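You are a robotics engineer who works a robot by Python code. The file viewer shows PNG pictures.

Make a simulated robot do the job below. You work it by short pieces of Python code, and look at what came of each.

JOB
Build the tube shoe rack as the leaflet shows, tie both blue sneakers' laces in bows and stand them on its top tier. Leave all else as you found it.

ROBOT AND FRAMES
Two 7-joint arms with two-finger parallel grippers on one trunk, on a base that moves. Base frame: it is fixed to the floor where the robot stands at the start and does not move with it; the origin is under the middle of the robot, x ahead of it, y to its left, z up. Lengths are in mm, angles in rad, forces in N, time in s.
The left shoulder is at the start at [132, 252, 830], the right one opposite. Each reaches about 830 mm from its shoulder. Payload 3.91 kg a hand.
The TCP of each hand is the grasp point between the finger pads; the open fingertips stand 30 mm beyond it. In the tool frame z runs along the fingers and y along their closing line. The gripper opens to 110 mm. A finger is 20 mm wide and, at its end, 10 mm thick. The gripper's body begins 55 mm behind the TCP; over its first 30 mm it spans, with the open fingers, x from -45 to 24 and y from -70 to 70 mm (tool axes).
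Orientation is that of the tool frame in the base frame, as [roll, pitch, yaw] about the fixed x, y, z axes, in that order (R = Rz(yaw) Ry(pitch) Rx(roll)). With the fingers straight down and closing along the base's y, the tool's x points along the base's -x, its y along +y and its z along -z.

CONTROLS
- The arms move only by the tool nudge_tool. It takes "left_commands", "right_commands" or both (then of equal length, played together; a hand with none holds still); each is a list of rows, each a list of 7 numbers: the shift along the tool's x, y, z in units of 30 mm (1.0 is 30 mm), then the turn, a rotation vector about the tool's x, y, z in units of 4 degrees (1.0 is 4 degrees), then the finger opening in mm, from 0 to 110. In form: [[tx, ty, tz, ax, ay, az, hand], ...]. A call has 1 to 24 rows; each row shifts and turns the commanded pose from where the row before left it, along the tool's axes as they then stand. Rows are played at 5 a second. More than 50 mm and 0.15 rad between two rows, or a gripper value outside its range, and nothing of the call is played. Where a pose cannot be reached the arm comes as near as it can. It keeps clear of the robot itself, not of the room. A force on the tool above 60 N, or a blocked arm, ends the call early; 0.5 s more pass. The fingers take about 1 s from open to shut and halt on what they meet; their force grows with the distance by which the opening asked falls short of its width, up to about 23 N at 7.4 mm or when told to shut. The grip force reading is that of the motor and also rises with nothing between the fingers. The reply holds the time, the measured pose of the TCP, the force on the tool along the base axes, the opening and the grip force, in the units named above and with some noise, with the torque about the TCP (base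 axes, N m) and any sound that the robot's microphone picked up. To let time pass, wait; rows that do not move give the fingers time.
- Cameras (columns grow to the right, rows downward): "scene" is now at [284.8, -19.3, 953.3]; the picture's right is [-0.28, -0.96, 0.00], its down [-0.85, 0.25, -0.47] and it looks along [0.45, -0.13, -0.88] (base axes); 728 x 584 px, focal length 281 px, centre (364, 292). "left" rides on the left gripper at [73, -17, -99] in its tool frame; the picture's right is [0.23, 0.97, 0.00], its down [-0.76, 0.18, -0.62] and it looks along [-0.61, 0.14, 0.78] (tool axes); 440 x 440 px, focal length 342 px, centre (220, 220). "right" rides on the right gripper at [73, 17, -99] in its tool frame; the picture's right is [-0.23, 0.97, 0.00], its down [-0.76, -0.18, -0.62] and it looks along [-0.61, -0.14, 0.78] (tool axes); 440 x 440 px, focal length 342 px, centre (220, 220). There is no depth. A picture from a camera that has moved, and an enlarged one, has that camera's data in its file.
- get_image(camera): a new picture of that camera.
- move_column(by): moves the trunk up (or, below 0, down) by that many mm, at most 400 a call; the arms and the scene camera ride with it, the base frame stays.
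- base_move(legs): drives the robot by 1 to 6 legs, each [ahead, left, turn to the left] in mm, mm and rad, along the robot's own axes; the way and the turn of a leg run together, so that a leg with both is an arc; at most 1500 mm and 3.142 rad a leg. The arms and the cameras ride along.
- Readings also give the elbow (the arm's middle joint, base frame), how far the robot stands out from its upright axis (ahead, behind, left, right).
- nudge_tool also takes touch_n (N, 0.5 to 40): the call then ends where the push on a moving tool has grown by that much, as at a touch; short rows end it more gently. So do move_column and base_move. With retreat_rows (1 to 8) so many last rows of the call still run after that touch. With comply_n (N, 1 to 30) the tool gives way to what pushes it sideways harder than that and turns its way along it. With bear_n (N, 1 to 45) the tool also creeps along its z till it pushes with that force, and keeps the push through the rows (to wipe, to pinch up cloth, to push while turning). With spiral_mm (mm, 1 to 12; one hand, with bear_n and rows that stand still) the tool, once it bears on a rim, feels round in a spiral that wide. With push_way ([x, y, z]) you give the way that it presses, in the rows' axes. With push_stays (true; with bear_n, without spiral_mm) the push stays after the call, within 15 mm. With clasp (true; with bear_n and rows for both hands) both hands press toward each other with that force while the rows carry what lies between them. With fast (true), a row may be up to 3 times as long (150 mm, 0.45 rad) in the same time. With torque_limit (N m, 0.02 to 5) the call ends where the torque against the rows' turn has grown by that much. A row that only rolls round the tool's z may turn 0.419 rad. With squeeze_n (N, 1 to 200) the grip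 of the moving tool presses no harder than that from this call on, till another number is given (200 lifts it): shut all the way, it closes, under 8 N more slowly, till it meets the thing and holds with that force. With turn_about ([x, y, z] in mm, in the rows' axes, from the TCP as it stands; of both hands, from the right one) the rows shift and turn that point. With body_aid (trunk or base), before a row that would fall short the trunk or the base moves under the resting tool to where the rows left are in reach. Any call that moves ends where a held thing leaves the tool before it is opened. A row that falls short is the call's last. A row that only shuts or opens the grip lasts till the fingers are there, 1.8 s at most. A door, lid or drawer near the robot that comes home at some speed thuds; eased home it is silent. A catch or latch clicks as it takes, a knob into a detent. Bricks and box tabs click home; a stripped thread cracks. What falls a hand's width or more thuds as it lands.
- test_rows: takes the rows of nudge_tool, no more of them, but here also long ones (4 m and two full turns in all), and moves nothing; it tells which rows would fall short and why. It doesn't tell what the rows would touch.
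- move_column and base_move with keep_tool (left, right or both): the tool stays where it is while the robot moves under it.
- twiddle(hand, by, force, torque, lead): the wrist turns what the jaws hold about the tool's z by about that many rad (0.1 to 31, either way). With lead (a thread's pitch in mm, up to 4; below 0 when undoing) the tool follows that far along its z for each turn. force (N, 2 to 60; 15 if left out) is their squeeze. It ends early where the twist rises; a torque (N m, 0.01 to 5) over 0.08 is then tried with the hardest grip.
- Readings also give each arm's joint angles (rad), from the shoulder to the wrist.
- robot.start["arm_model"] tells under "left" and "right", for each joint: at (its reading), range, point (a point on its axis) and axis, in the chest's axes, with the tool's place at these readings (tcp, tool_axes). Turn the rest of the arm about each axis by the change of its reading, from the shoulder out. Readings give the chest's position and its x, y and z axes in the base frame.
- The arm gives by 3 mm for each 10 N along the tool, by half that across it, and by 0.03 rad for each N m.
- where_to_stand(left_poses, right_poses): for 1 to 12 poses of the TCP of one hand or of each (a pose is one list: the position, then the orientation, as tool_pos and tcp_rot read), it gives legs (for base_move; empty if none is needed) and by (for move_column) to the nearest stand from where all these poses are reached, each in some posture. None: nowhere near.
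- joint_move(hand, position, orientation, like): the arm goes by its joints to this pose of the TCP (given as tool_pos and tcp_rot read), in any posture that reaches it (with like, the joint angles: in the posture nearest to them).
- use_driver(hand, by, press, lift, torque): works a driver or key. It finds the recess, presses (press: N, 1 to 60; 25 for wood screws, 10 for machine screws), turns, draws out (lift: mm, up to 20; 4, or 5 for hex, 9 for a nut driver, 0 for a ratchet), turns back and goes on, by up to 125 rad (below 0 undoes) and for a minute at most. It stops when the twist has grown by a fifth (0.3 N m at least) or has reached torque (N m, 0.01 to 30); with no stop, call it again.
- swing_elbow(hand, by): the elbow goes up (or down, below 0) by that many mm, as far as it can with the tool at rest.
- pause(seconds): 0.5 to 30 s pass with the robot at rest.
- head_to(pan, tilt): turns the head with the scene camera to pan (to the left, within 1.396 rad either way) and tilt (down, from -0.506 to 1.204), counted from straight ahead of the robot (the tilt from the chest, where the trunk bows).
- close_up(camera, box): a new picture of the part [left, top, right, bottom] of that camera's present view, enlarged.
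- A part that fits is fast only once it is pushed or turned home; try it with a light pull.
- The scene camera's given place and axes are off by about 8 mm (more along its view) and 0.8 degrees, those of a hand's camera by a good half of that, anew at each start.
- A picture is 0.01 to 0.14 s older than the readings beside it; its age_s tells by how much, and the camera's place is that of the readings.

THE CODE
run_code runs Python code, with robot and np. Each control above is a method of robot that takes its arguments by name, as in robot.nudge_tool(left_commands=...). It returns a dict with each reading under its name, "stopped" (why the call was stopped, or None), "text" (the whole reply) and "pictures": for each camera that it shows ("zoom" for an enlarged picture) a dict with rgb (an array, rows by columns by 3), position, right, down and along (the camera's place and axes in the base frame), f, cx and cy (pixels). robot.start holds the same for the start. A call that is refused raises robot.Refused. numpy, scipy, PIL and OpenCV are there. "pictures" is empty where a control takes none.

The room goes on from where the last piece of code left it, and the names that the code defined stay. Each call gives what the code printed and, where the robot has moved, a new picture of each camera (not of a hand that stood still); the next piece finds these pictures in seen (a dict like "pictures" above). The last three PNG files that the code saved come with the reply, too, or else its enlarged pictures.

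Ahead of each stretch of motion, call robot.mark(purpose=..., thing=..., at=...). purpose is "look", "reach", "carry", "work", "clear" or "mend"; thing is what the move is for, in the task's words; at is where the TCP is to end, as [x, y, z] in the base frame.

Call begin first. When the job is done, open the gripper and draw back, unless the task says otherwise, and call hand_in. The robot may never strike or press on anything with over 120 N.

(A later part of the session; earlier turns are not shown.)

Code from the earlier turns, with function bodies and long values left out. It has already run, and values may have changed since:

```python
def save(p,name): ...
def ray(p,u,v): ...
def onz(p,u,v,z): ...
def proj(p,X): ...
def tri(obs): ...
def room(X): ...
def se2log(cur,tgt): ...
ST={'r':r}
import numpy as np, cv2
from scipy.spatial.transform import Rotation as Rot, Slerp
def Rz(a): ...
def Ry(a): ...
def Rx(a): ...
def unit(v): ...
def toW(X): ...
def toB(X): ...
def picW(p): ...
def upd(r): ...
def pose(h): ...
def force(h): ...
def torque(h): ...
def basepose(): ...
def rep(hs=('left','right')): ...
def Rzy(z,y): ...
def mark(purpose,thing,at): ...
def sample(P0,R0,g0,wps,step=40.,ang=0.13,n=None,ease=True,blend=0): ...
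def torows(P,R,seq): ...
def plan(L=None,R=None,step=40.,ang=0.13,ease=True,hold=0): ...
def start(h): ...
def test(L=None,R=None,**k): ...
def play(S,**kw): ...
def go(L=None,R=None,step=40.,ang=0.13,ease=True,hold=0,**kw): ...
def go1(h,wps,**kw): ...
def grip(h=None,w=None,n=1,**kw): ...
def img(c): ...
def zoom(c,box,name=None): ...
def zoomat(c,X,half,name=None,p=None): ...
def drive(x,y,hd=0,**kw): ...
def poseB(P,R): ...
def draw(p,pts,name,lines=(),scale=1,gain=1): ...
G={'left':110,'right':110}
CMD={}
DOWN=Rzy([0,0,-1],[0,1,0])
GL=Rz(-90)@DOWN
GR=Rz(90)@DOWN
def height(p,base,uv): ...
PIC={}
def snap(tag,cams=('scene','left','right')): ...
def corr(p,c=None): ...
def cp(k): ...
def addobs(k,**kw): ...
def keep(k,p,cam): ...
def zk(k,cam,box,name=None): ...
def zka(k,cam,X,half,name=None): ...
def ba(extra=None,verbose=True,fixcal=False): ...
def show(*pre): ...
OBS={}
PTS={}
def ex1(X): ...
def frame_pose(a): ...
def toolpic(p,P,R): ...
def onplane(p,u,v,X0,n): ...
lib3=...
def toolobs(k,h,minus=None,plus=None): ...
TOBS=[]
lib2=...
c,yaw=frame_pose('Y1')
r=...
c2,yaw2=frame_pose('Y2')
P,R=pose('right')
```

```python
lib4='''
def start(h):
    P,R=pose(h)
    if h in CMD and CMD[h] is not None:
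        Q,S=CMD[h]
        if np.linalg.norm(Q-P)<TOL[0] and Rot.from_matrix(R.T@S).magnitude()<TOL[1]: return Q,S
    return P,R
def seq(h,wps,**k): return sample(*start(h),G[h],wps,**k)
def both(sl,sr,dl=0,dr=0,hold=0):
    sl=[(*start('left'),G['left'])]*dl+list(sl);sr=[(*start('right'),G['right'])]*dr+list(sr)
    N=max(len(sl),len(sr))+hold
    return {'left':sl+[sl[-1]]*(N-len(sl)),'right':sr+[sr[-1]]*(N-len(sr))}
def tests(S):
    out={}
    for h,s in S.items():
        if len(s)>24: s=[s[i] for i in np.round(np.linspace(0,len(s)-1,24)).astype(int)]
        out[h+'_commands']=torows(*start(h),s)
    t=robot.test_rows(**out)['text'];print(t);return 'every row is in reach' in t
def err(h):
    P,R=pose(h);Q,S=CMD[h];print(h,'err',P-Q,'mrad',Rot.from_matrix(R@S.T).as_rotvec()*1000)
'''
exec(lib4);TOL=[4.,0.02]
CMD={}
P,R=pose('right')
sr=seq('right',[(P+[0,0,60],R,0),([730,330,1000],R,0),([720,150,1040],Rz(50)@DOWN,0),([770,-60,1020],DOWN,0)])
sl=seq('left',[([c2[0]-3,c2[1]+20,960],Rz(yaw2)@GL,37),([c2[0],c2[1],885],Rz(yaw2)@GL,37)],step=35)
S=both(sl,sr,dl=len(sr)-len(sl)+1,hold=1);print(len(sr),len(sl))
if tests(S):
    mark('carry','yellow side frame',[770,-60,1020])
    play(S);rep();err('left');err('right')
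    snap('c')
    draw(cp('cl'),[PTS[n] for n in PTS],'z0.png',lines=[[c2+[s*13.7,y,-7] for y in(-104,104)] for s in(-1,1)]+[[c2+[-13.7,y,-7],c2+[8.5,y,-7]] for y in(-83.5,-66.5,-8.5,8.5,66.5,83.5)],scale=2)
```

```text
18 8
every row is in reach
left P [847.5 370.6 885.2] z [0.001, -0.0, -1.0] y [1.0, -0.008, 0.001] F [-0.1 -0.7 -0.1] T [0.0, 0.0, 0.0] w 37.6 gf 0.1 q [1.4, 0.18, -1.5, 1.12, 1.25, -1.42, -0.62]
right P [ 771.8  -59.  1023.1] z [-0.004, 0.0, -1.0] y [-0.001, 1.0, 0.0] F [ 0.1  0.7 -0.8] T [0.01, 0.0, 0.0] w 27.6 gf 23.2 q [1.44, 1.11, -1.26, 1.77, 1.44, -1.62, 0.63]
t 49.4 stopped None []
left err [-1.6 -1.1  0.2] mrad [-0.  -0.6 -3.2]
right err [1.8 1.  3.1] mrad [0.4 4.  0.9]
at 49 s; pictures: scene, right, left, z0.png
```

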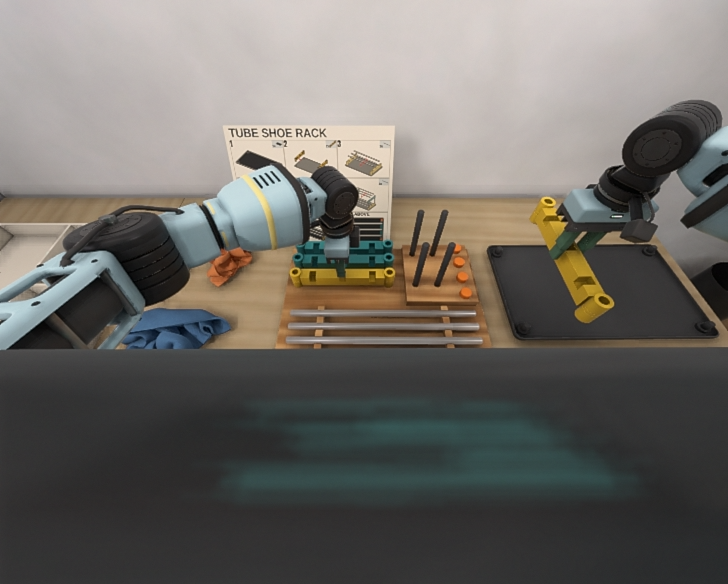

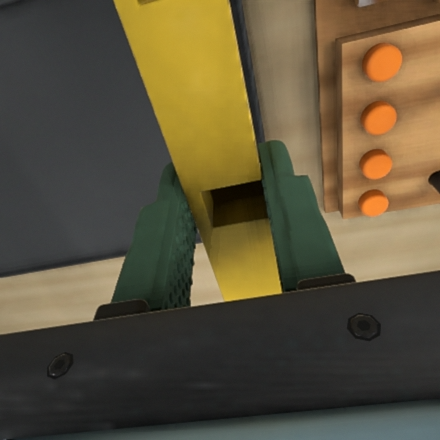

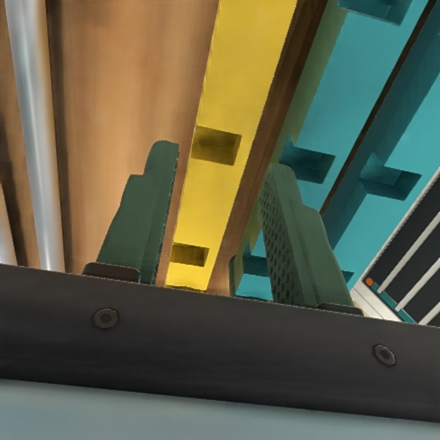

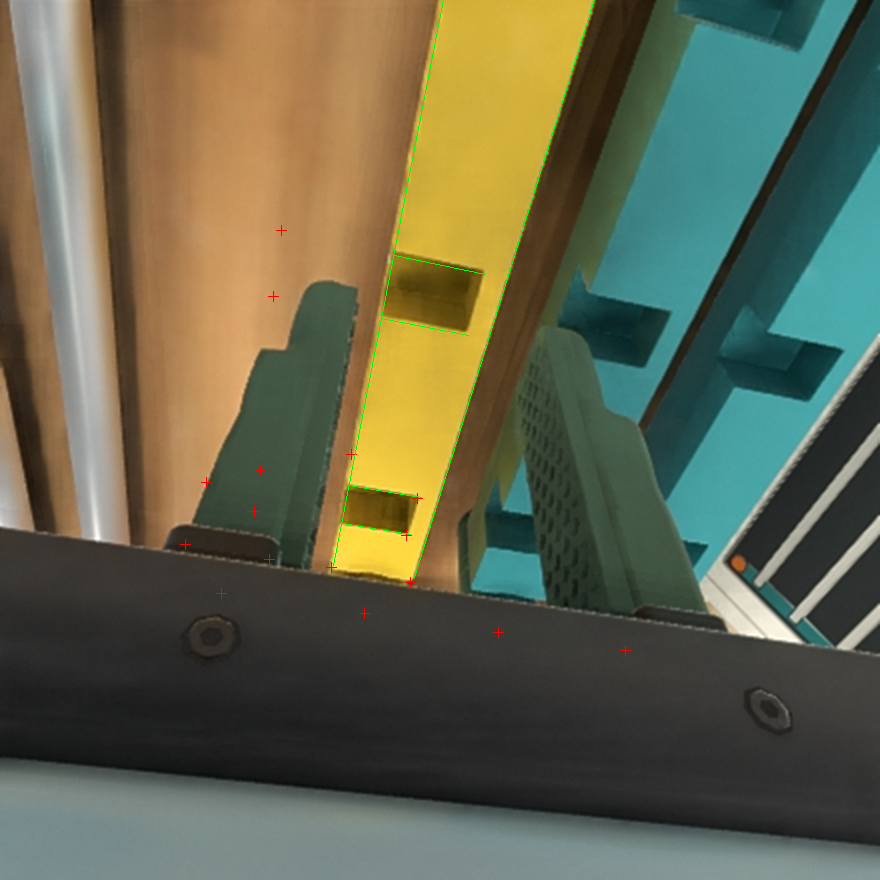

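```python
HP={'c':{h:pose(h) for h in('left','right')}}
zk('cs1','scene',[480,185,660,345],'z0.png')
zk('cs2','scene',[380,200,510,310],'z1.png')
zk('cr1','right',[240,20,440,220],'z2.png')
zk('cs3','scene',[620,235,728,345]);zk('cl1','left',[130,100,350,320]);zk('cr2','right',[130,110,350,330]);
```

```text
at 49 s; pictures: z0.png, z1.png, z2.png
```

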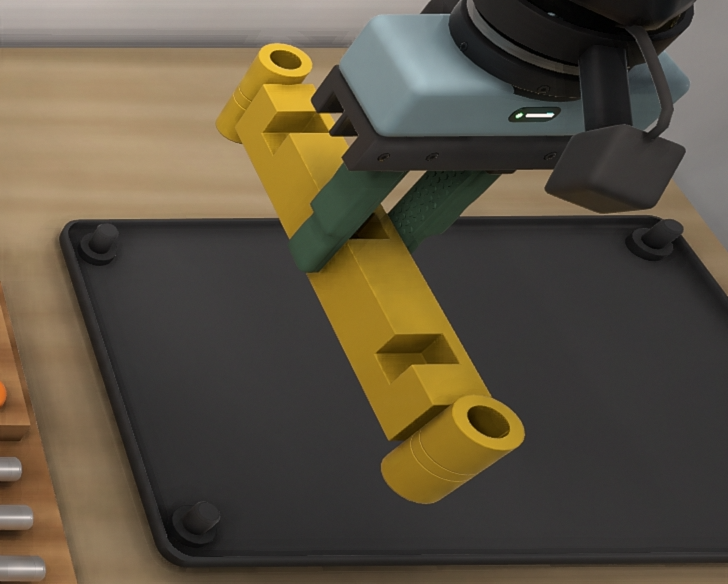

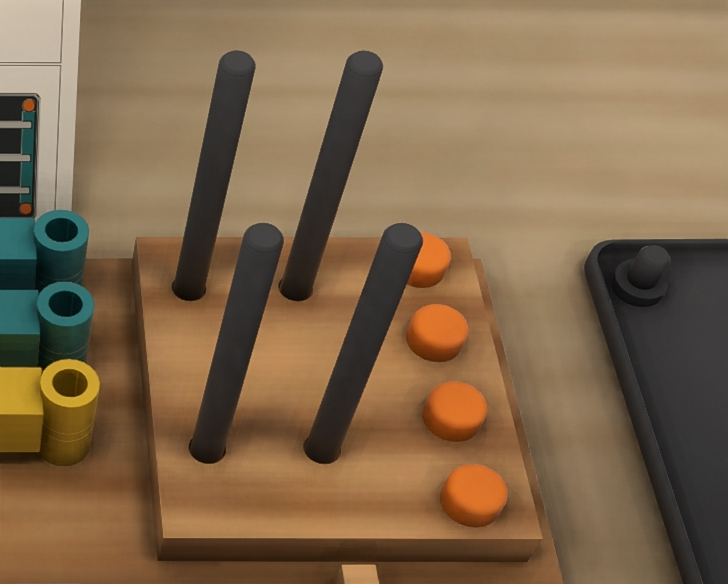

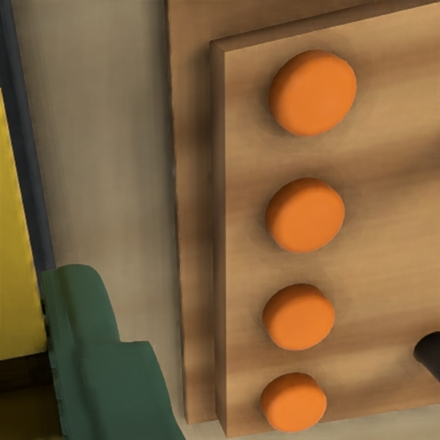

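```python
addobs('cr1',C1=(317,93),C2=(309,216),C3=(302,319),C4=(296,404),h1=(224,50),h2=(228,438))
addobs('cs2',C1=(476,489),C2=(456,405),C3=(438,327),h1=(541,538),h2=(468,239),P1=(263,238),P2=(402,238),P3=(237,63),P4=(364,63),Y2R=(70,383),T1R=(66,303),T2R=(62,230))
addobs('b1z',C1=(611,271),C2=(614,235),C3=(617,202),C4=(620,171),h1=(648,300),h2=(653,168),P1=(447,116),P2=(519,116),P3=(467,50),P4=(532,50))
addobs('cl',y2pa=(416/2,497/2),y2pb=(407/2,534/2),y2rb=(411/2,583/2))
ba(ex1);show('C','P','h','Y')
c2,yaw2=frame_pose('Y2');print(c2,yaw2)
mark('reach','second yellow side frame',[c2[0],c2[1],836])
CMD['left']=None
r=go(L=[([c2[0],c2[1],860],Rz(yaw2)@GL,37),([c2[0],c2[1],c2[2]-3],None,37)],step=20,touch_n=8)
rep('left')
if not r['stopped']:
    grip('left',0);rep('left');HP['gl']=pose('left')
```

```text
scene [0.7 5.5 3.3 1.3 0.8 3.6] +- [1.8 2.5 1.8 3.  2.3 1.9]
left [ 0.5 -1.1 -2.4 -3.4 -1.4  3.5] +- [0.7 0.9 1.2 4.8 4.1 3.2]
right [-4.   1.7  2.7  6.1 -0.1  1.6] +- [0.5 0.7 1.  2.9 2.9 2.3]
resid cr1 h2 [-0.6 -1.7]
cost 52.4 n 95
C1 [797.7  68.2 823.3] +- [0.8 0.7 1.5]
C2 [845.6  68.  823. ] +- [1.  0.7 1.5]
C3 [893.9  67.6 822.5] +- [1.1 0.8 1.5]
C4 [940.   66.5 823.8] +- [2.1 1.  2.4]
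P1 [829.3 187.8 958.7] +- [1.2 0.7 1.5]
P2 [829.7 132.4 957.8] +- [1.2 0.8 1.5]
P3 [929.7 186.7 958.9] +- [1.6 0.8 1.6]
P4 [928.9 132.  959.2] +- [1.6 0.9 1.6]
Y1L [801.7 490.3 839.8] +- [0.7 0.8 1.1]
Y1R [799.8 254.7 839.9] +- [0.5 0.6 1.1]
Y2L [849.6 490.  840. ] +- [0.8 0.8 1.2]
Y2R [847.8 254.3 839.9] +- [0.6 0.6 1.2]
h1 [778.6  38.5 810.2] +- [0.8 0.7 1.5]
h2 [961.4  36.9 813.5] +- [1.6 0.9 1.8]
[848.7 372.1 839.9] -0.42492985393620586
left P [850.4 372.3 836.9] z [0.001, -0.0, -1.0] y [1.0, -0.008, 0.001] F [-0.  -0.1 -0.3] T [0.03, 0.02, 0.0] w 37.6 gf 0.1 q [1.32, 0.14, -1.52, 1.0, 1.21, -1.34, -0.68]
t 51.7 stopped None []
left P [850.4 372.3 836.9] z [0.001, -0.0, -1.0] y [1.0, -0.008, 0.001] F [-0.2  0.5  0.3] T [0.02, 0.02, 0.0] w 27.7 gf 23.0 q [1.32, 0.14, -1.52, 1.0, 1.21, -1.34, -0.68]
t 52.2 stopped None []
at 52 s; pictures: scene, left
```

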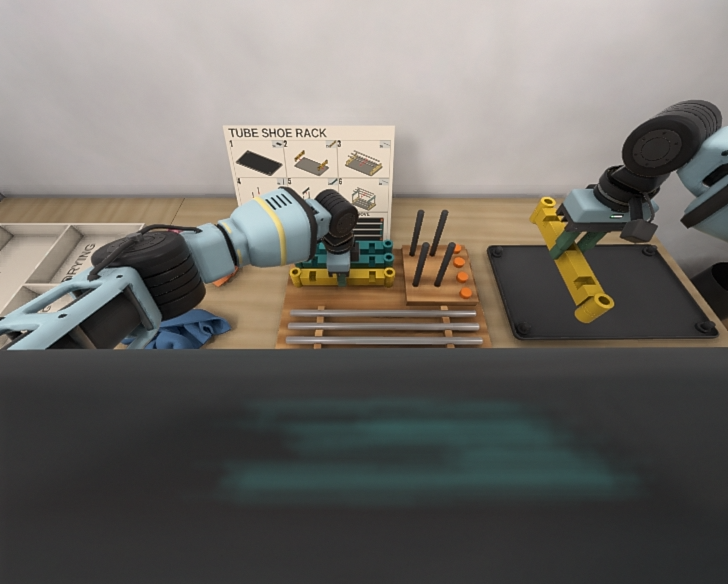

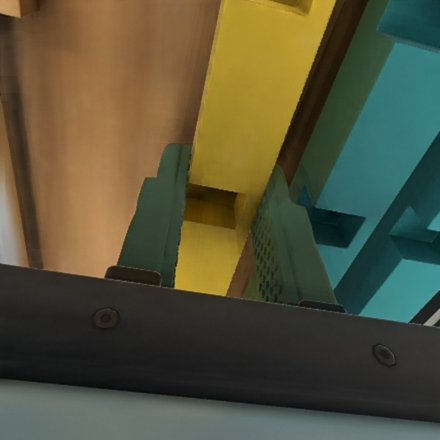

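```python
P,R=pose('left')
mark('carry','yellow side frames',[800,-60,1030])
sl=seq('left',[(P+[0,0,60],R,0),([810,450,1000],Rz(-65)@DOWN,0),([760,600,1040],DOWN,0)])
S={'left':sl}
if tests(S):
    play(S)
    drive(326,-290,0)
    upd(robot.head_to(pan=0,tilt=0.8))
    CMD={}
    rep();snap('d');HP['d']={h:pose(h) for h in('left','right')}
```

```text
every row is in reach
base [ 320.3 -285.1] -0.37 None [500.0, 280.0, 579.0, 611.0]
left P [ 758.1   -3.4 1040.5] z [-0.0, -0.005, -1.0] y [0.0, 1.0, -0.005] F [-0.7 -1.  -1.6] T [0.04, 0.01, 0.0] w 27.7 gf 23.4 q [1.46, 0.95, -1.23, 1.9, 1.44, -1.71, 0.92]
right P [ 765.1 -664.2 1020.5] z [-0.004, -0.001, -1.0] y [0.002, 1.0, -0.001] F [ 0.5 -0.7 -1.4] T [0.03, 0.01, 0.01] w 27.6 gf 22.9 q [1.44, 1.11, -1.26, 1.77, 1.44, -1.62, 0.64]
t 62.4 stopped None []
at 62 s; pictures: scene, right, left
```

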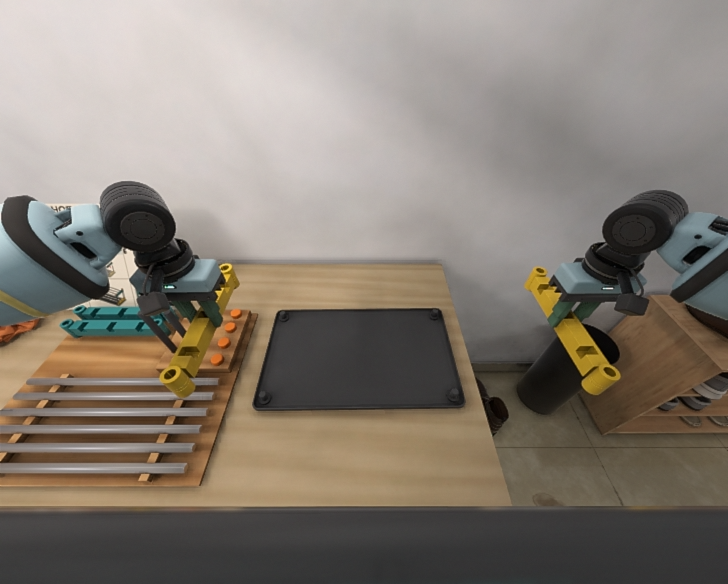

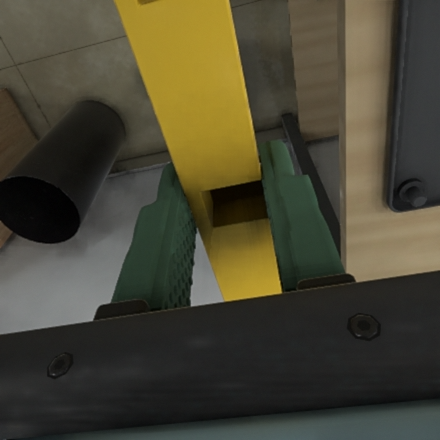

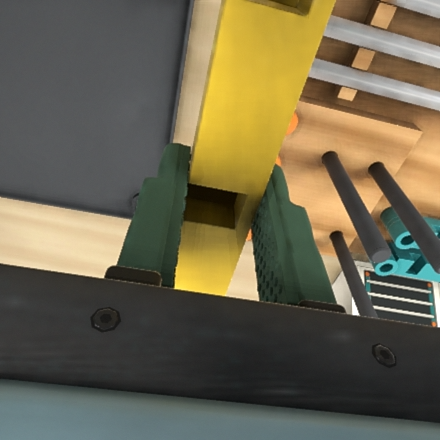

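```python
def bright(p,name,g=1.8,scale=1): draw(p,[],name,gain=g,scale=scale)
bright(zk('ds1','scene',[225,300,365,420]),'z0.png')
bright(zk('ds2','scene',[380,300,520,420]),'z1.png')
zk('ds3','scene',[140,250,320,400],'z2.png')
zk('ds4','scene',[500,250,680,400]);zk('dr1','right',[360,150,440,230]);zk('dl1','left',[260,80,440,320]);
```

```text
at 62 s; pictures: z0.png, z1.png, z2.png
```

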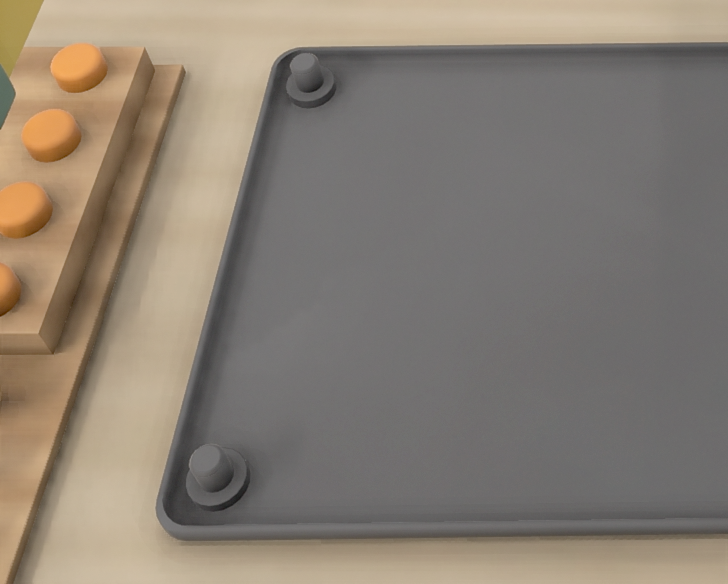

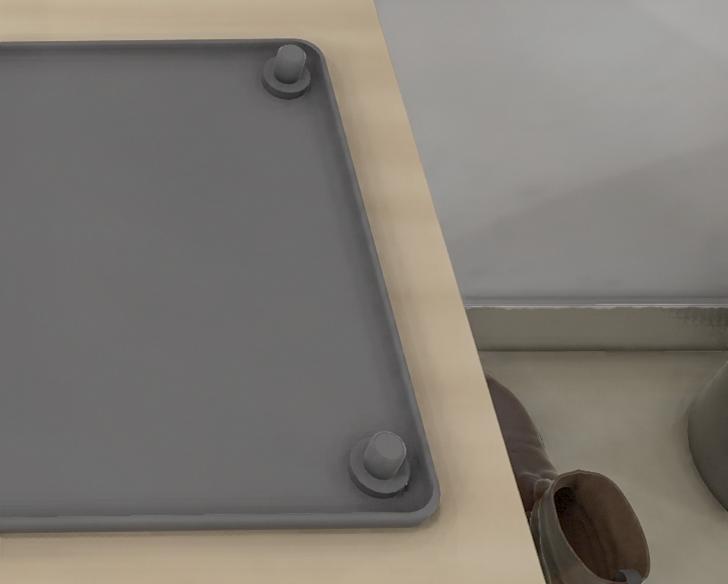

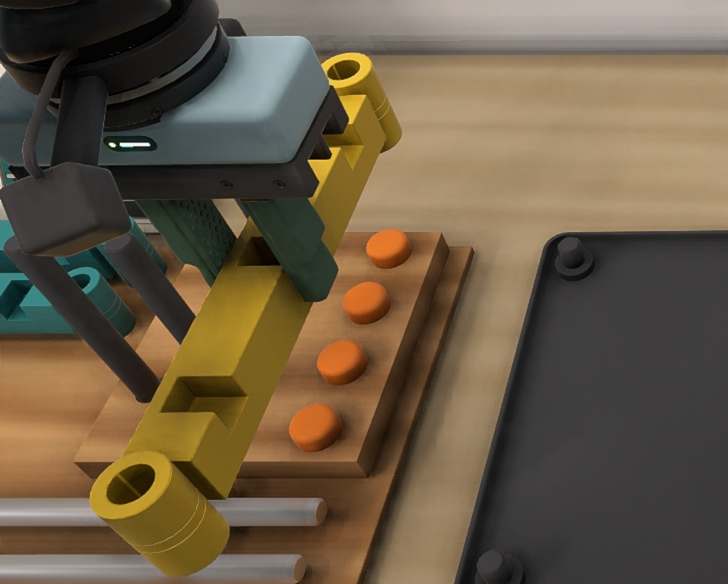

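```python
save(PIC['ds4'],'z0.png')
im=[np.clip(255*(PIC[k]['rgb']/255.)**(1/1.8),0,255).astype(np.uint8) for k in('dr1','cs3','cs1')]
print([i.shape for i in im])
save(im[0],'z1.png');save(im[1],'z2.png')
```

```text
[(440, 440, 3), (584, 728, 3), (584, 728, 3)]
at 62 s; pictures: z0.png, z1.png, z2.png
```

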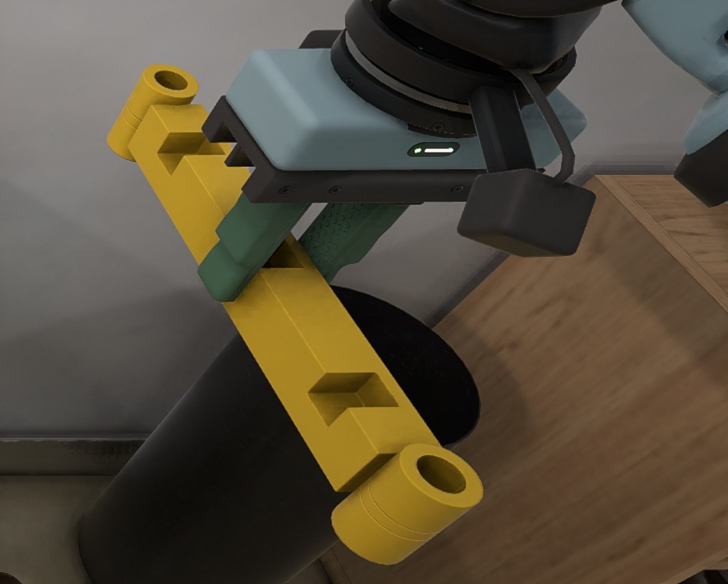

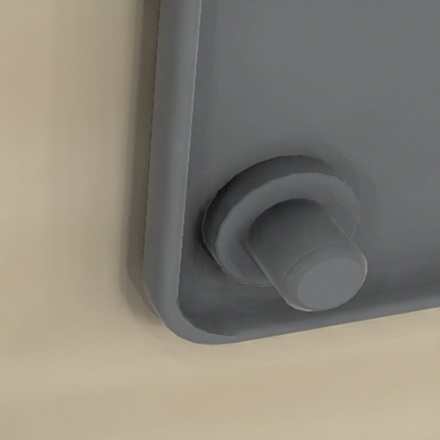

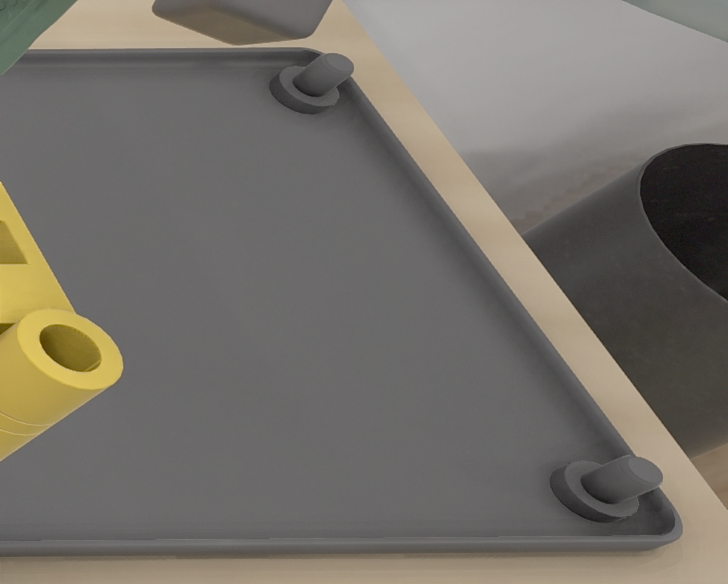

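```python
addobs('ds1',gFL=(304,63),gNL=(207,460))
addobs('ds2',gFR=(292,54),gNR=(388,445))
addobs('dr1',gFR=(331,283))
addobs('cs3',gFR=(339,64),gNR=(646,470))
addobs('cs2',gFL=(653,256))
addobs('cs1',gNL=(204,514))
addobs('ds3',C1=(314,423),C2=(341,358),C3=(365,298),C4=(387,244),h1=(358,462),h2=(441,233))
del OBS[('cr1','h2')]
def held(k,new,PR,**kw):
    PIC[new]=toolpic(PIC[k],*PR);addobs(new,**kw)
held('cs1','cs1t',HP['c']['right'],tRN=(489,421),tRF=(285,59))
held('ds4','ds4t',HP['d']['right'],tRN=(442,474),tRF=(171,80))
held('ds3','ds3t',HP['d']['left'],tLN=(131,484),tLF=(345,69))
PTS.update(tRN=np.array([117.,0,-2]),tRF=np.array([-119.,0,-2]),tLN=np.array([118.,0,-3]),tLF=np.array([-118.,0,-3]))
def ex2(X):
    o=ex1(X)
    g=['gFL','gNL','gFR','gNR'];z=np.mean([X[k][2] for k in g]);o+=[(X[k][2]-z)/.3 for k in g]
    Ls=np.linalg.norm(X['Y1L']-X['Y1R'])
    o+=[(np.linalg.norm(X['gFL']-X['gNL'])-Ls)/.3,(np.linalg.norm(X['gFR']-X['gNR'])-Ls)/.3,(np.linalg.norm(X['gFL']-X['gNR'])-np.linalg.norm(X['gFR']-X['gNL']))/.4,(np.linalg.norm(X['gFL']-X['gFR'])-np.linalg.norm(X['gNR']-X['gNL']))/.3]
    for h,x0,z0 in(('R',-2.3,-2.2),('L',-0.2,-3)):
        n,f=X['t'+h+'N'],X['t'+h+'F']
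        o+=[(np.linalg.norm(n-f)-Ls)/.3,(n[1]+f[1])/2/.4,(n[1]-f[1])/1.,((n[0]+f[0])/2-x0)/1.,((n[2]+f[2])/2-z0)/1.,(n[2]-f[2])/2.]
    return o
ba(ex2);show('g','t','C','P','Y')
```

```text
scene [ 3.7  1.5  2.  -2.6 -3.3  3.5] +- [0.9 1.3 0.9 1.9 1.2 1.1]
left [ 0.4 -0.9 -2.8 -2.6 -0.1  2.7] +- [0.6 0.9 1.1 4.3 3.9 2.9]
right [-3.9  1.3  2.   2.  -0.7 -0.3] +- [0.5 0.7 0.8 2.7 2.6 1.9]
resid ar1 Y2R [0.6 1.7]
cost 61.9 n 115
C1 [798.5  68.3 823.5] +- [0.7 0.5 1.1]
C2 [846.6  68.3 822.9] +- [0.8 0.6 1.1]
C3 [895.1  68.1 822.6] +- [0.9 0.6 1.1]
C4 [942.   67.3 823.5] +- [1.6 0.9 1.8]
P1 [830.  187.7 959.7] +- [1.2 0.6 1.3]
P2 [830.7 132.3 958.6] +- [1.1 0.6 1.2]
P3 [930.4 186.9 959.5] +- [1.6 0.7 1.4]
P4 [929.9 132.2 959.5] +- [1.5 0.7 1.4]
Y1L [801.8 491.  840.8] +- [0.6 0.6 0.9]
Y1R [800.  254.9 840.9] +- [0.5 0.5 0.9]
Y2L [849.6 490.8 840.9] +- [0.6 0.6 0.9]
Y2R [848.  254.6 840.8] +- [0.5 0.5 0.9]
gFL [950.2 -57.4 811. ] +- [0.8 0.7 1.1]
gFR [ 952.7 -488.6  810.9] +- [1.  0.9 1.1]
gNL [713.9 -58.8 810.6] +- [0.7 0.6 1.1]
gNR [ 716.6 -490.1  811.3] +- [1.  0.8 1.1]
tLF [-118.5   -0.3   -3.2] +- [0.8 0.5 0.9]
tLN [117.7   0.2  -2.9] +- [0.8 0.5 1.1]
tRF [-119.9    0.9   -0.8] +- [0.8 0.5 0.9]
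tRN [116.3  -0.7  -2.4] +- [0.9 0.6 1.1]
at 62 s; pictures: none, as the robot has not moved
```

```python
def frame_target(tN,tF,gN,gF,ztop):
    a=unit(tN-tF);b=unit(np.array([0,0,1.])-a*a[2]);Mt=np.column_stack([a,np.cross(b,a),b])
    d=np.array(gN)-gF;d[2]=0;a=unit(d);b=np.array([0,0,-1.]);Mw=np.column_stack([a,np.cross(b,a),b])
    R=Mw@Mt.T;m=(np.array(gN)+gF)/2;m[2]=ztop
    return m-R@((tN+tF)/2),R
TL=lambda z:frame_target(PTS['tLN'],PTS['tLF'],PTS['gNL'],PTS['gFL'],z)
TR=lambda z:frame_target(PTS['tRN'],PTS['tRF'],PTS['gNR'],PTS['gFR'],z)
PL,RL=TL(811+50+7);PR,RR=TR(811+50+7);print(PL,PR)
S=plan(L=[(PL+[-10,0,110],RL,0),(PL,RL,0)],R=[(PR+[-10,-20,70],RR,0),(PR,RR,0)],step=35,hold=2)
if tests(S):
    mark('carry','yellow side frames',PL)
    play(S);rep();err('left');err('right')
    snap('e');HP['e']={h:pose(h) for h in('left','right')}
    def circ(c,r,n=24): return [np.array(c)+r*np.array([np.cos(a),np.sin(a),0]) for a in np.linspace(0,2*np.pi,n+1)]
    for i,(h,H) in enumerate((('left','L'),('right','R'))):
        P,R=pose(h);zka('es'+H,'scene',P+[-20,0,-30],62)
        s=[P+R@PTS['t'+H+e] for e in 'NF']
        print(h,[a-PTS['g'+e+H] for a,e in zip(s,'NF')])
        draw(cp('es'+H),[],f'z{i}.png',lines=[circ(a,8.3) for a in s]+[circ(a+R[:,2]*50,13.7) for a in s]+[circ(PTS['g'+e+H],7) for e in 'NF'],gain=1.6,scale=1)
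```

```text
[831.6 -58.  865. ] [ 832.9 -489.5  866.4]
every row is in reach
left P [831.3 -58.8 865.1] z [0.001, -0.001, -1.0] y [-0.011, 1.0, -0.001] F [ 0.5 -1.  -0.9] T [-0.02, -0.0, -0.02] w 27.7 gf 23.2 q [1.27, 0.61, -1.38, 1.39, 1.2, -1.4, 0.79]
right P [ 835.  -486.7  865.6] z [0.005, -0.003, -1.0] y [0.0, 1.0, -0.003] F [ 0.5  0.8 -1.1] T [-0.01, -0.02, -0.01] w 27.6 gf 22.8 q [1.28, 0.54, -1.39, 1.35, 1.18, -1.41, 0.8]
t 64.7 stopped None []
left err [-0.4 -0.8  0.1] mrad [-0.6 -2.   3. ]
right err [ 2.2  2.8 -0.8] mrad [-2.6  1.7  0.2]
left [array([-0.3, -1.2, 57.3]), array([-0.4, -0.5, 57.4])]
right [array([ 2.1,  2.8, 56.1]), array([ 2.2,  2.8, 56. ])]
at 65 s; pictures: scene, right, left, z0.png, z1.png
```

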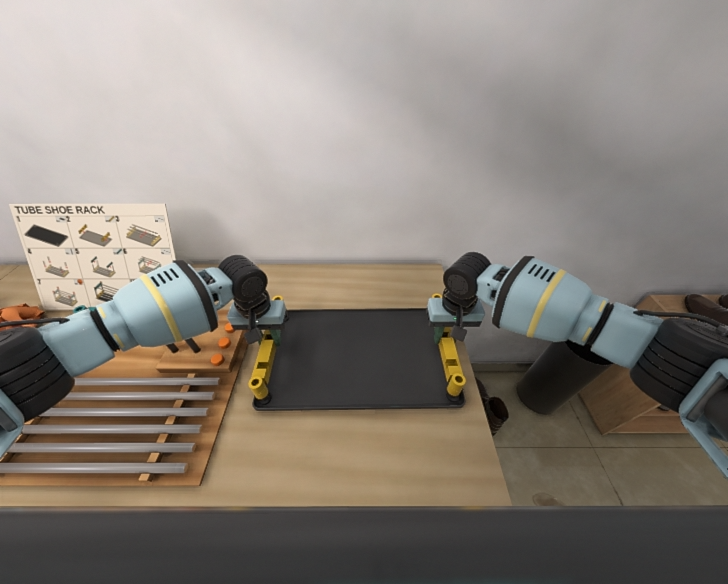

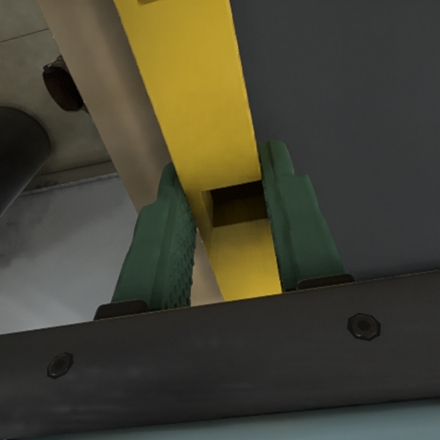

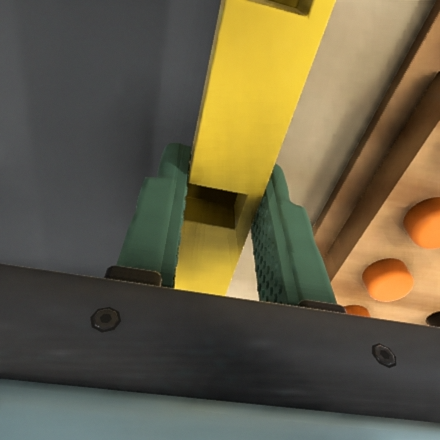

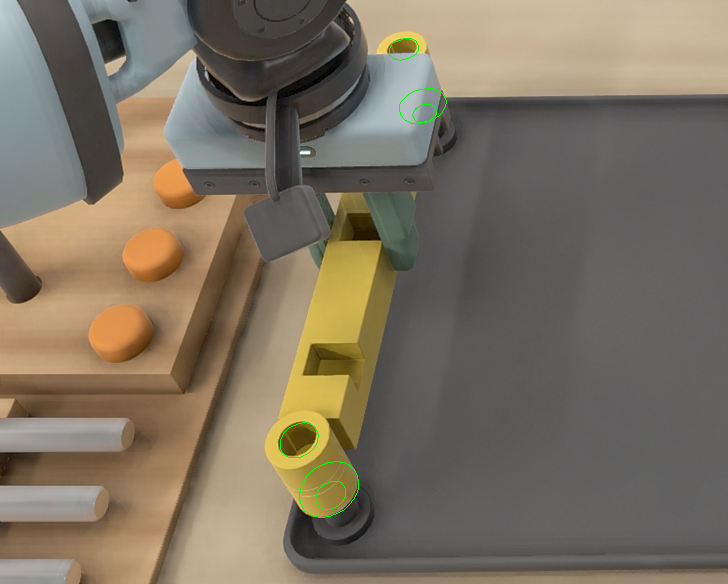

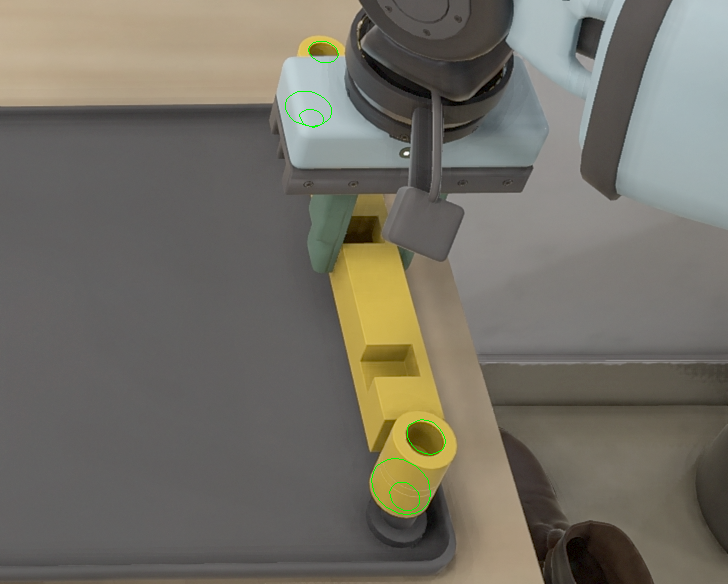

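```python
lib5='''
def rel(d,n=1,hold=1,**kw):
    # d: hand -> (P,R) target, stepped from the measured pose
    S={}
    for h,(Q,M) in d.items():
        CMD[h]=None;S[h]=sample(*pose(h),G[h],[(Q,M,G[h])],n=n,ease=False);S[h]+=[S[h][-1]]*hold
    return play(S,**kw)
def shift(h,d,n=1,hold=0,g=None,**kw):
    P,R=pose(h);v=R.T@np.array(d,float)/30/n
    if g is not None: G[h]=g
    rows=[[float(v[0]),float(v[1]),float(v[2]),0,0,0,float(G[h])]]*n+[[0,0,0,0,0,0,float(G[h])]]*hold
    r=upd(robot.nudge_tool(**{h+'_commands':rows},**kw));CMD[h]=None
    if r['stopped']: print('STOPPED:',r['stopped'])
    return r
def extra_text(r):
    for l in r['text'].split(chr(10)):
        if not any(l.startswith(s) for s in('clock','left_','right_','trunk','robot x','stands','chest','head pan','left joints','right joints')): print('  >',l)
'''
exec(lib5)
PL,RL=TL(811+50+4);PR,RR=TR(811+50+4)
mark('work','press the yellow side frames onto the pegs',PL-[0,0,20])
rel({'left':(PL,RL),'right':(PR,RR)},hold=2);err('left');err('right')
r=shift('left',[0,0,-24],n=8,touch_n=10);rep('left');extra_text(r)
```

```text
left err [ 0.7 -0.1 -0.7] mrad [-0.6 -2.   3. ]
right err [-1.7  0.9  0.2] mrad [-2.6  1.7  0.2]
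STOPPED: stopped in row 4 (left hand): the force on the tool changed by as much as was asked; the commanded pose now lies on the row's line, as far along as the tool got
left P [832.  -58.7 859.9] z [0.005, -0.005, -1.0] y [-0.013, 1.0, -0.005] F [ 0.1 -0.3  0.6] T [-0.01, -0.21, 0.04] w 27.7 gf 22.7 q [1.26, 0.61, -1.38, 1.38, 1.18, -1.4, 0.79]
t 66.7 stopped stopped in row 4 (left hand): the force on the tool changed by as much as was asked; the commanded pose now lies on the row's line, as far along as the tool got []
  > stopped in row 4 (left hand): the force on the tool changed by as much as was asked; the commanded pose now lies on the row's line, as far along as the tool got
at 67 s; pictures: scene, right, left
```

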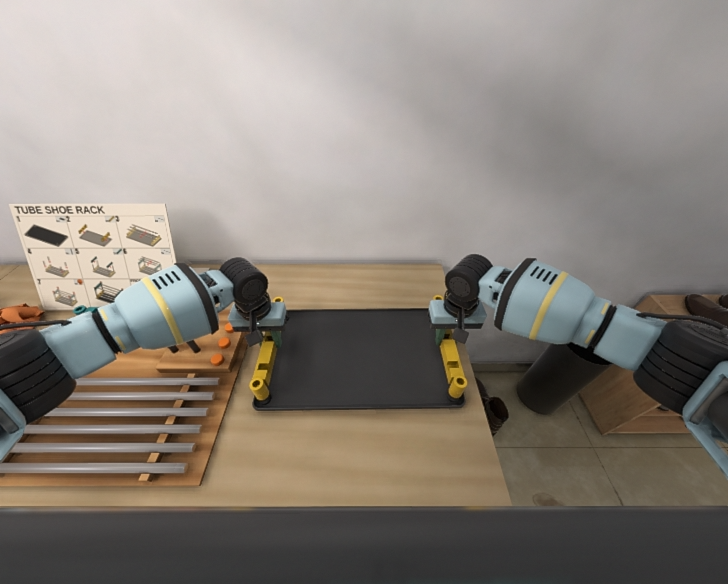

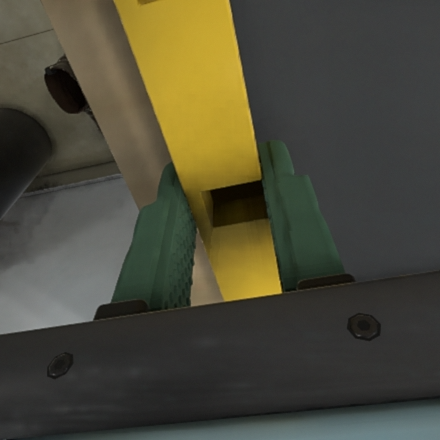

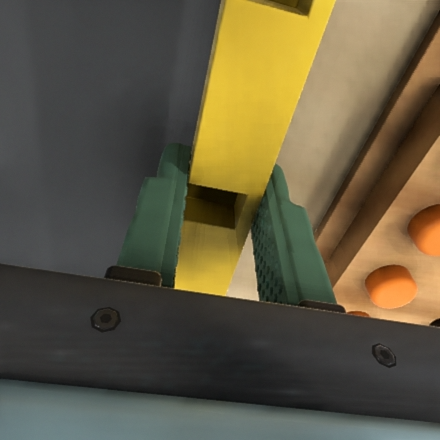

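```python
P,R=pose('left');s=[P+R@PTS['tL'+e] for e in 'NF'];print([a-PTS['g'+e+'L'] for a,e in zip(s,'NF')])
for i,e in enumerate('NF'):
    zka('fs'+e,'scene',PTS['g'+e+'L']+[0,0,15],30)
    draw(cp('fs'+e),[],f'z{i}.png',lines=[circ(a,8.3) for a in s]+[circ(a+R[:,2]*50,13.7) for a in s]+[circ(PTS['g'+e+'L']-[0,0,17],13.7) for e in 'NF'],gain=1.8,scale=1)
```

```text
[array([ 0.4, -1.3, 51.6]), array([ 0.3, -0.1, 52.6])]
at 67 s; pictures: z0.png, z1.png
```

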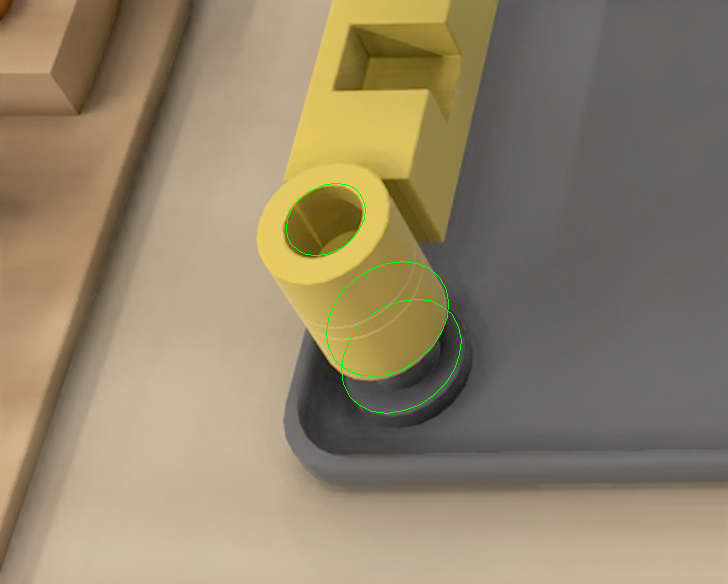

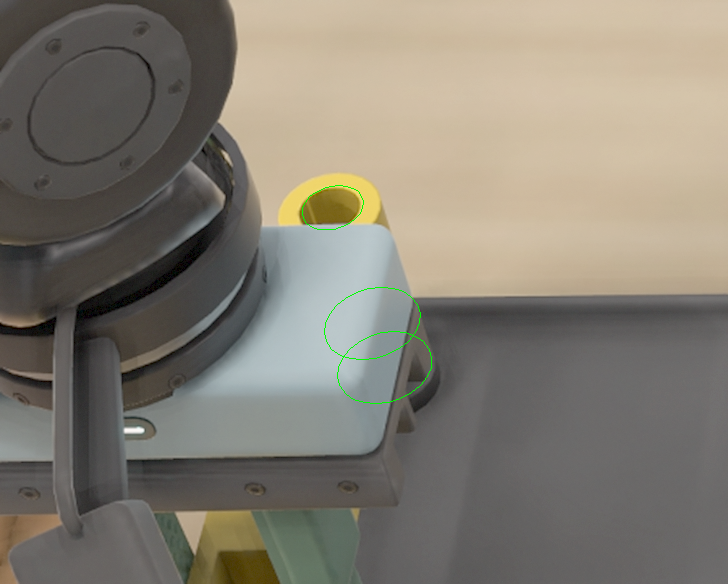

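```python
p=cp('ds1');print('collar d',np.linalg.norm(onz(p,186,477,795)-onz(p,249,472,795)))
r=shift('left',[0,0,0],n=3,bear_n=20,spiral_mm=3);rep('left');extra_text(r)
```

```text
collar d 29.039330527838462
STOPPED: stopped in row 3 (left hand): it sank and bears again, or is held from two sides; the commanded pose is now the measured one
left P [831.1 -60.1 841. ] z [-0.017, 0.001, -1.0] y [0.0, 1.0, 0.001] F [-2.   0.2 -0.5] T [-0.0, -0.01, -0.02] w 27.7 gf 23.4 q [1.24, 0.57, -1.38, 1.32, 1.18, -1.38, 0.74]
t 70.1 stopped stopped in row 3 (left hand): it sank and bears again, or is held from two sides; the commanded pose is now the measured one []
  > the left tool went since the first touch: [-0.9, -0.1, -18.4]
  > stopped in row 3 (left hand): it sank and bears again, or is held from two sides; the commanded pose is now the measured one
at 70 s; pictures: scene, left
```

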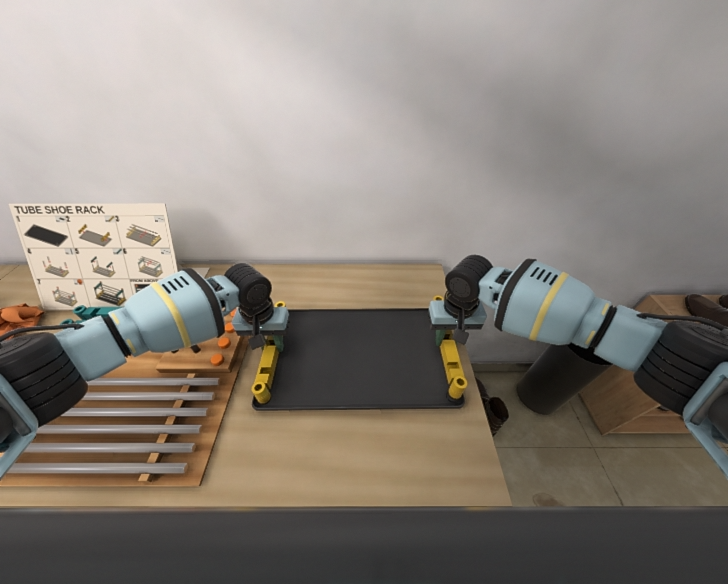

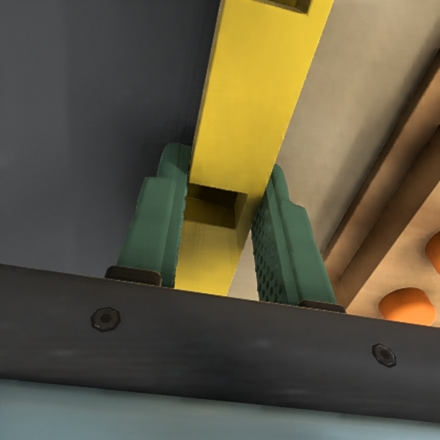

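```python
zka('gsL','scene',(PTS['gNL']+PTS['gFL'])/2+[-20,0,15],62);bright(PIC['gsL'],'z0.png',1.6)
P,R=pose('right');s=[P+R@PTS['tR'+e] for e in 'NF'];print([a-PTS['g'+e+'R'] for a,e in zip(s,'NF')])
PR,RR=TR(811+50+3)
rel({'right':(PR+[-0.5,-1,0],RR)},hold=1);err('right')
r=shift('right',[0,0,0],n=3,bear_n=25,spiral_mm=3);rep();extra_text(r)
zka('gsR','scene',(PTS['gNR']+PTS['gFR'])/2+[-20,0,15],62);bright(PIC['gsR'],'z1.png',1.6)
```

```text
[array([-2.4, -0.9, 52.5]), array([-2.2, -0.9, 52.4])]
right err [ 0.4  0.4 -0.7] mrad [-1.6 -0.3 -0.8]
left P [833.4 -59.8 841.2] z [-0.016, -0.005, -1.0] y [-0.001, 1.0, -0.005] F [ 1.  -2.4 -1. ] T [-0.08, 0.07, 0.04] w 27.7 gf 23.3 q [1.23, 0.57, -1.37, 1.31, 1.18, -1.38, 0.74]
right P [ 832.6 -490.5  840.4] z [0.009, 0.007, -1.0] y [0.002, 1.0, 0.007] F [2.3 6.3 7.1] T [0.06, 0.22, 0.37] w 27.6 gf 23.4 q [1.22, 0.53, -1.36, 1.31, 1.14, -1.38, 0.77]
t 88.8 stopped None []
  > the right tool went since the first touch: [-1.9, 1.1, -0.5]
at 89 s; pictures: scene, right, z0.png, z1.png
```

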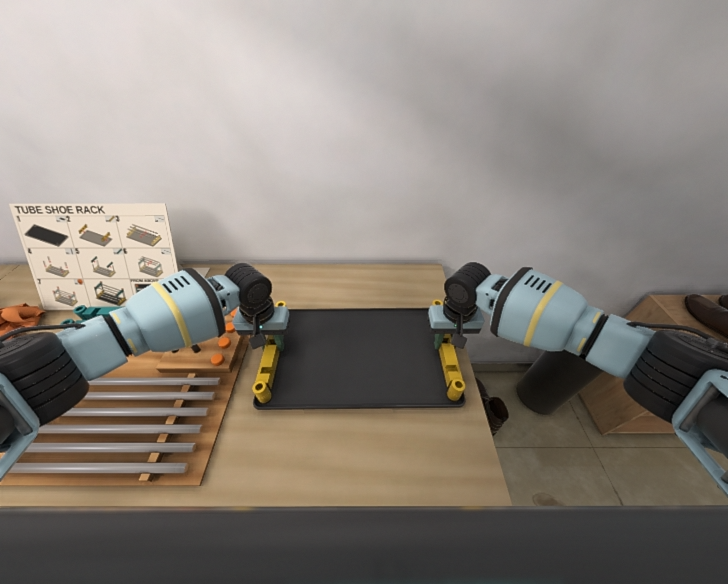

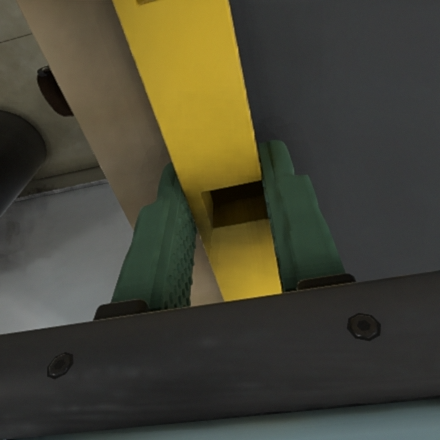

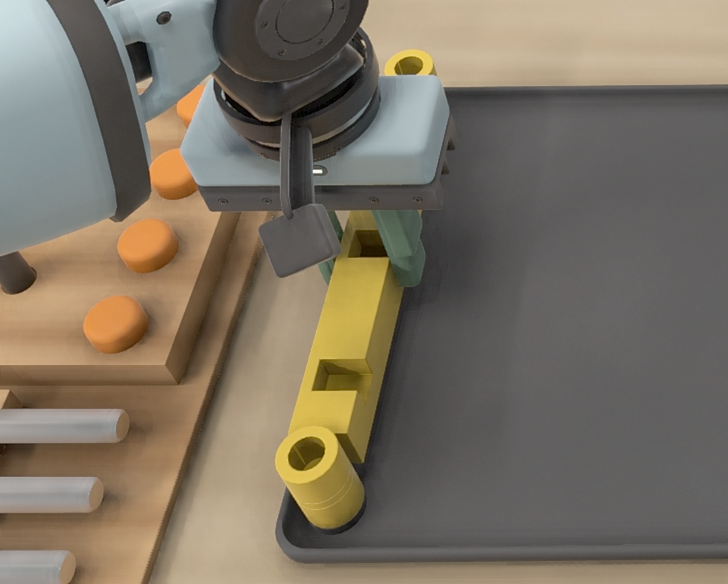

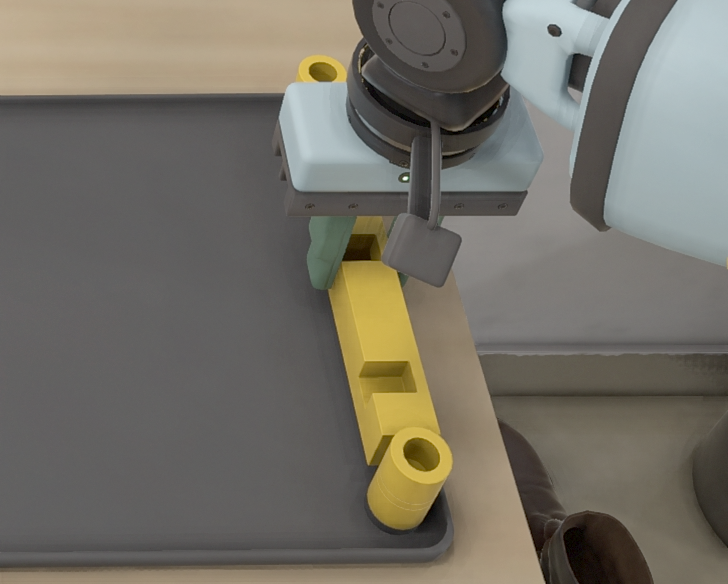

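```python
def press(hs,f,n=4,**kw):
    r=upd(robot.nudge_tool(**{h+'_commands':[[0,0,0,0,0,0,float(G[h])]]*n for h in hs},bear_n=f,**kw))
    for h in hs: CMD[h]=None
    return r
for h in('left','right'):
    r=press([h],32,n=5);rep(h);extra_text(r)
zk('hs0','scene',[240,280,480,420])
rel({h:(np.array([*pose(h)[0][:2],846.]),pose(h)[1]) for h in('left','right')},n=2,hold=3);rep()
print(ST['all']['left_mean force'],ST['all']['right_mean force'])
zk('hs1','scene',[240,280,480,420])
bright(PIC['hs0'],'z0.png',1.6);bright(PIC['hs1'],'z1.png',1.6)
```

```text
left P [833.5 -60.4 840.8] z [-0.015, -0.003, -1.0] y [0.002, 1.0, -0.003] F [-4.7  0.1 33.1] T [0.09, 0.2, -0.05] w 27.7 gf 23.3 q [1.23, 0.56, -1.37, 1.3, 1.18, -1.38, 0.73]
t 89.9 stopped None []
right P [ 833.6 -491.5  841.3] z [0.019, 0.005, -1.0] y [0.004, 1.0, 0.005] F [-2.2  2.7 30.4] T [-0.02, -0.09, -0.01] w 27.7 gf 23.3 q [1.22, 0.53, -1.35, 1.3, 1.13, -1.37, 0.76]
t 91.3 stopped None []
left P [833.5 -60.4 840.8] z [-0.011, -0.004, -1.0] y [-0.001, 1.0, -0.004] F [-0.2 -2.8 14.2] T [-0.01, 0.09, -0.02] w 27.7 gf 23.0 q [1.23, 0.56, -1.37, 1.3, 1.18, -1.38, 0.74]
right P [ 833.6 -491.6  841.3] z [0.018, 0.005, -1.0] y [0.001, 1.0, 0.005] F [-2.4  5.3 15.7] T [0.07, -0.21, -0.03] w 27.6 gf 23.3 q [1.22, 0.53, -1.35, 1.32, 1.13, -1.37, 0.77]
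t 92.3 stopped None []
[-1.1, 2.63, 14.27] [4.44, -3.59, 16.2]
at 92 s; pictures: scene, z0.png, z1.png
```

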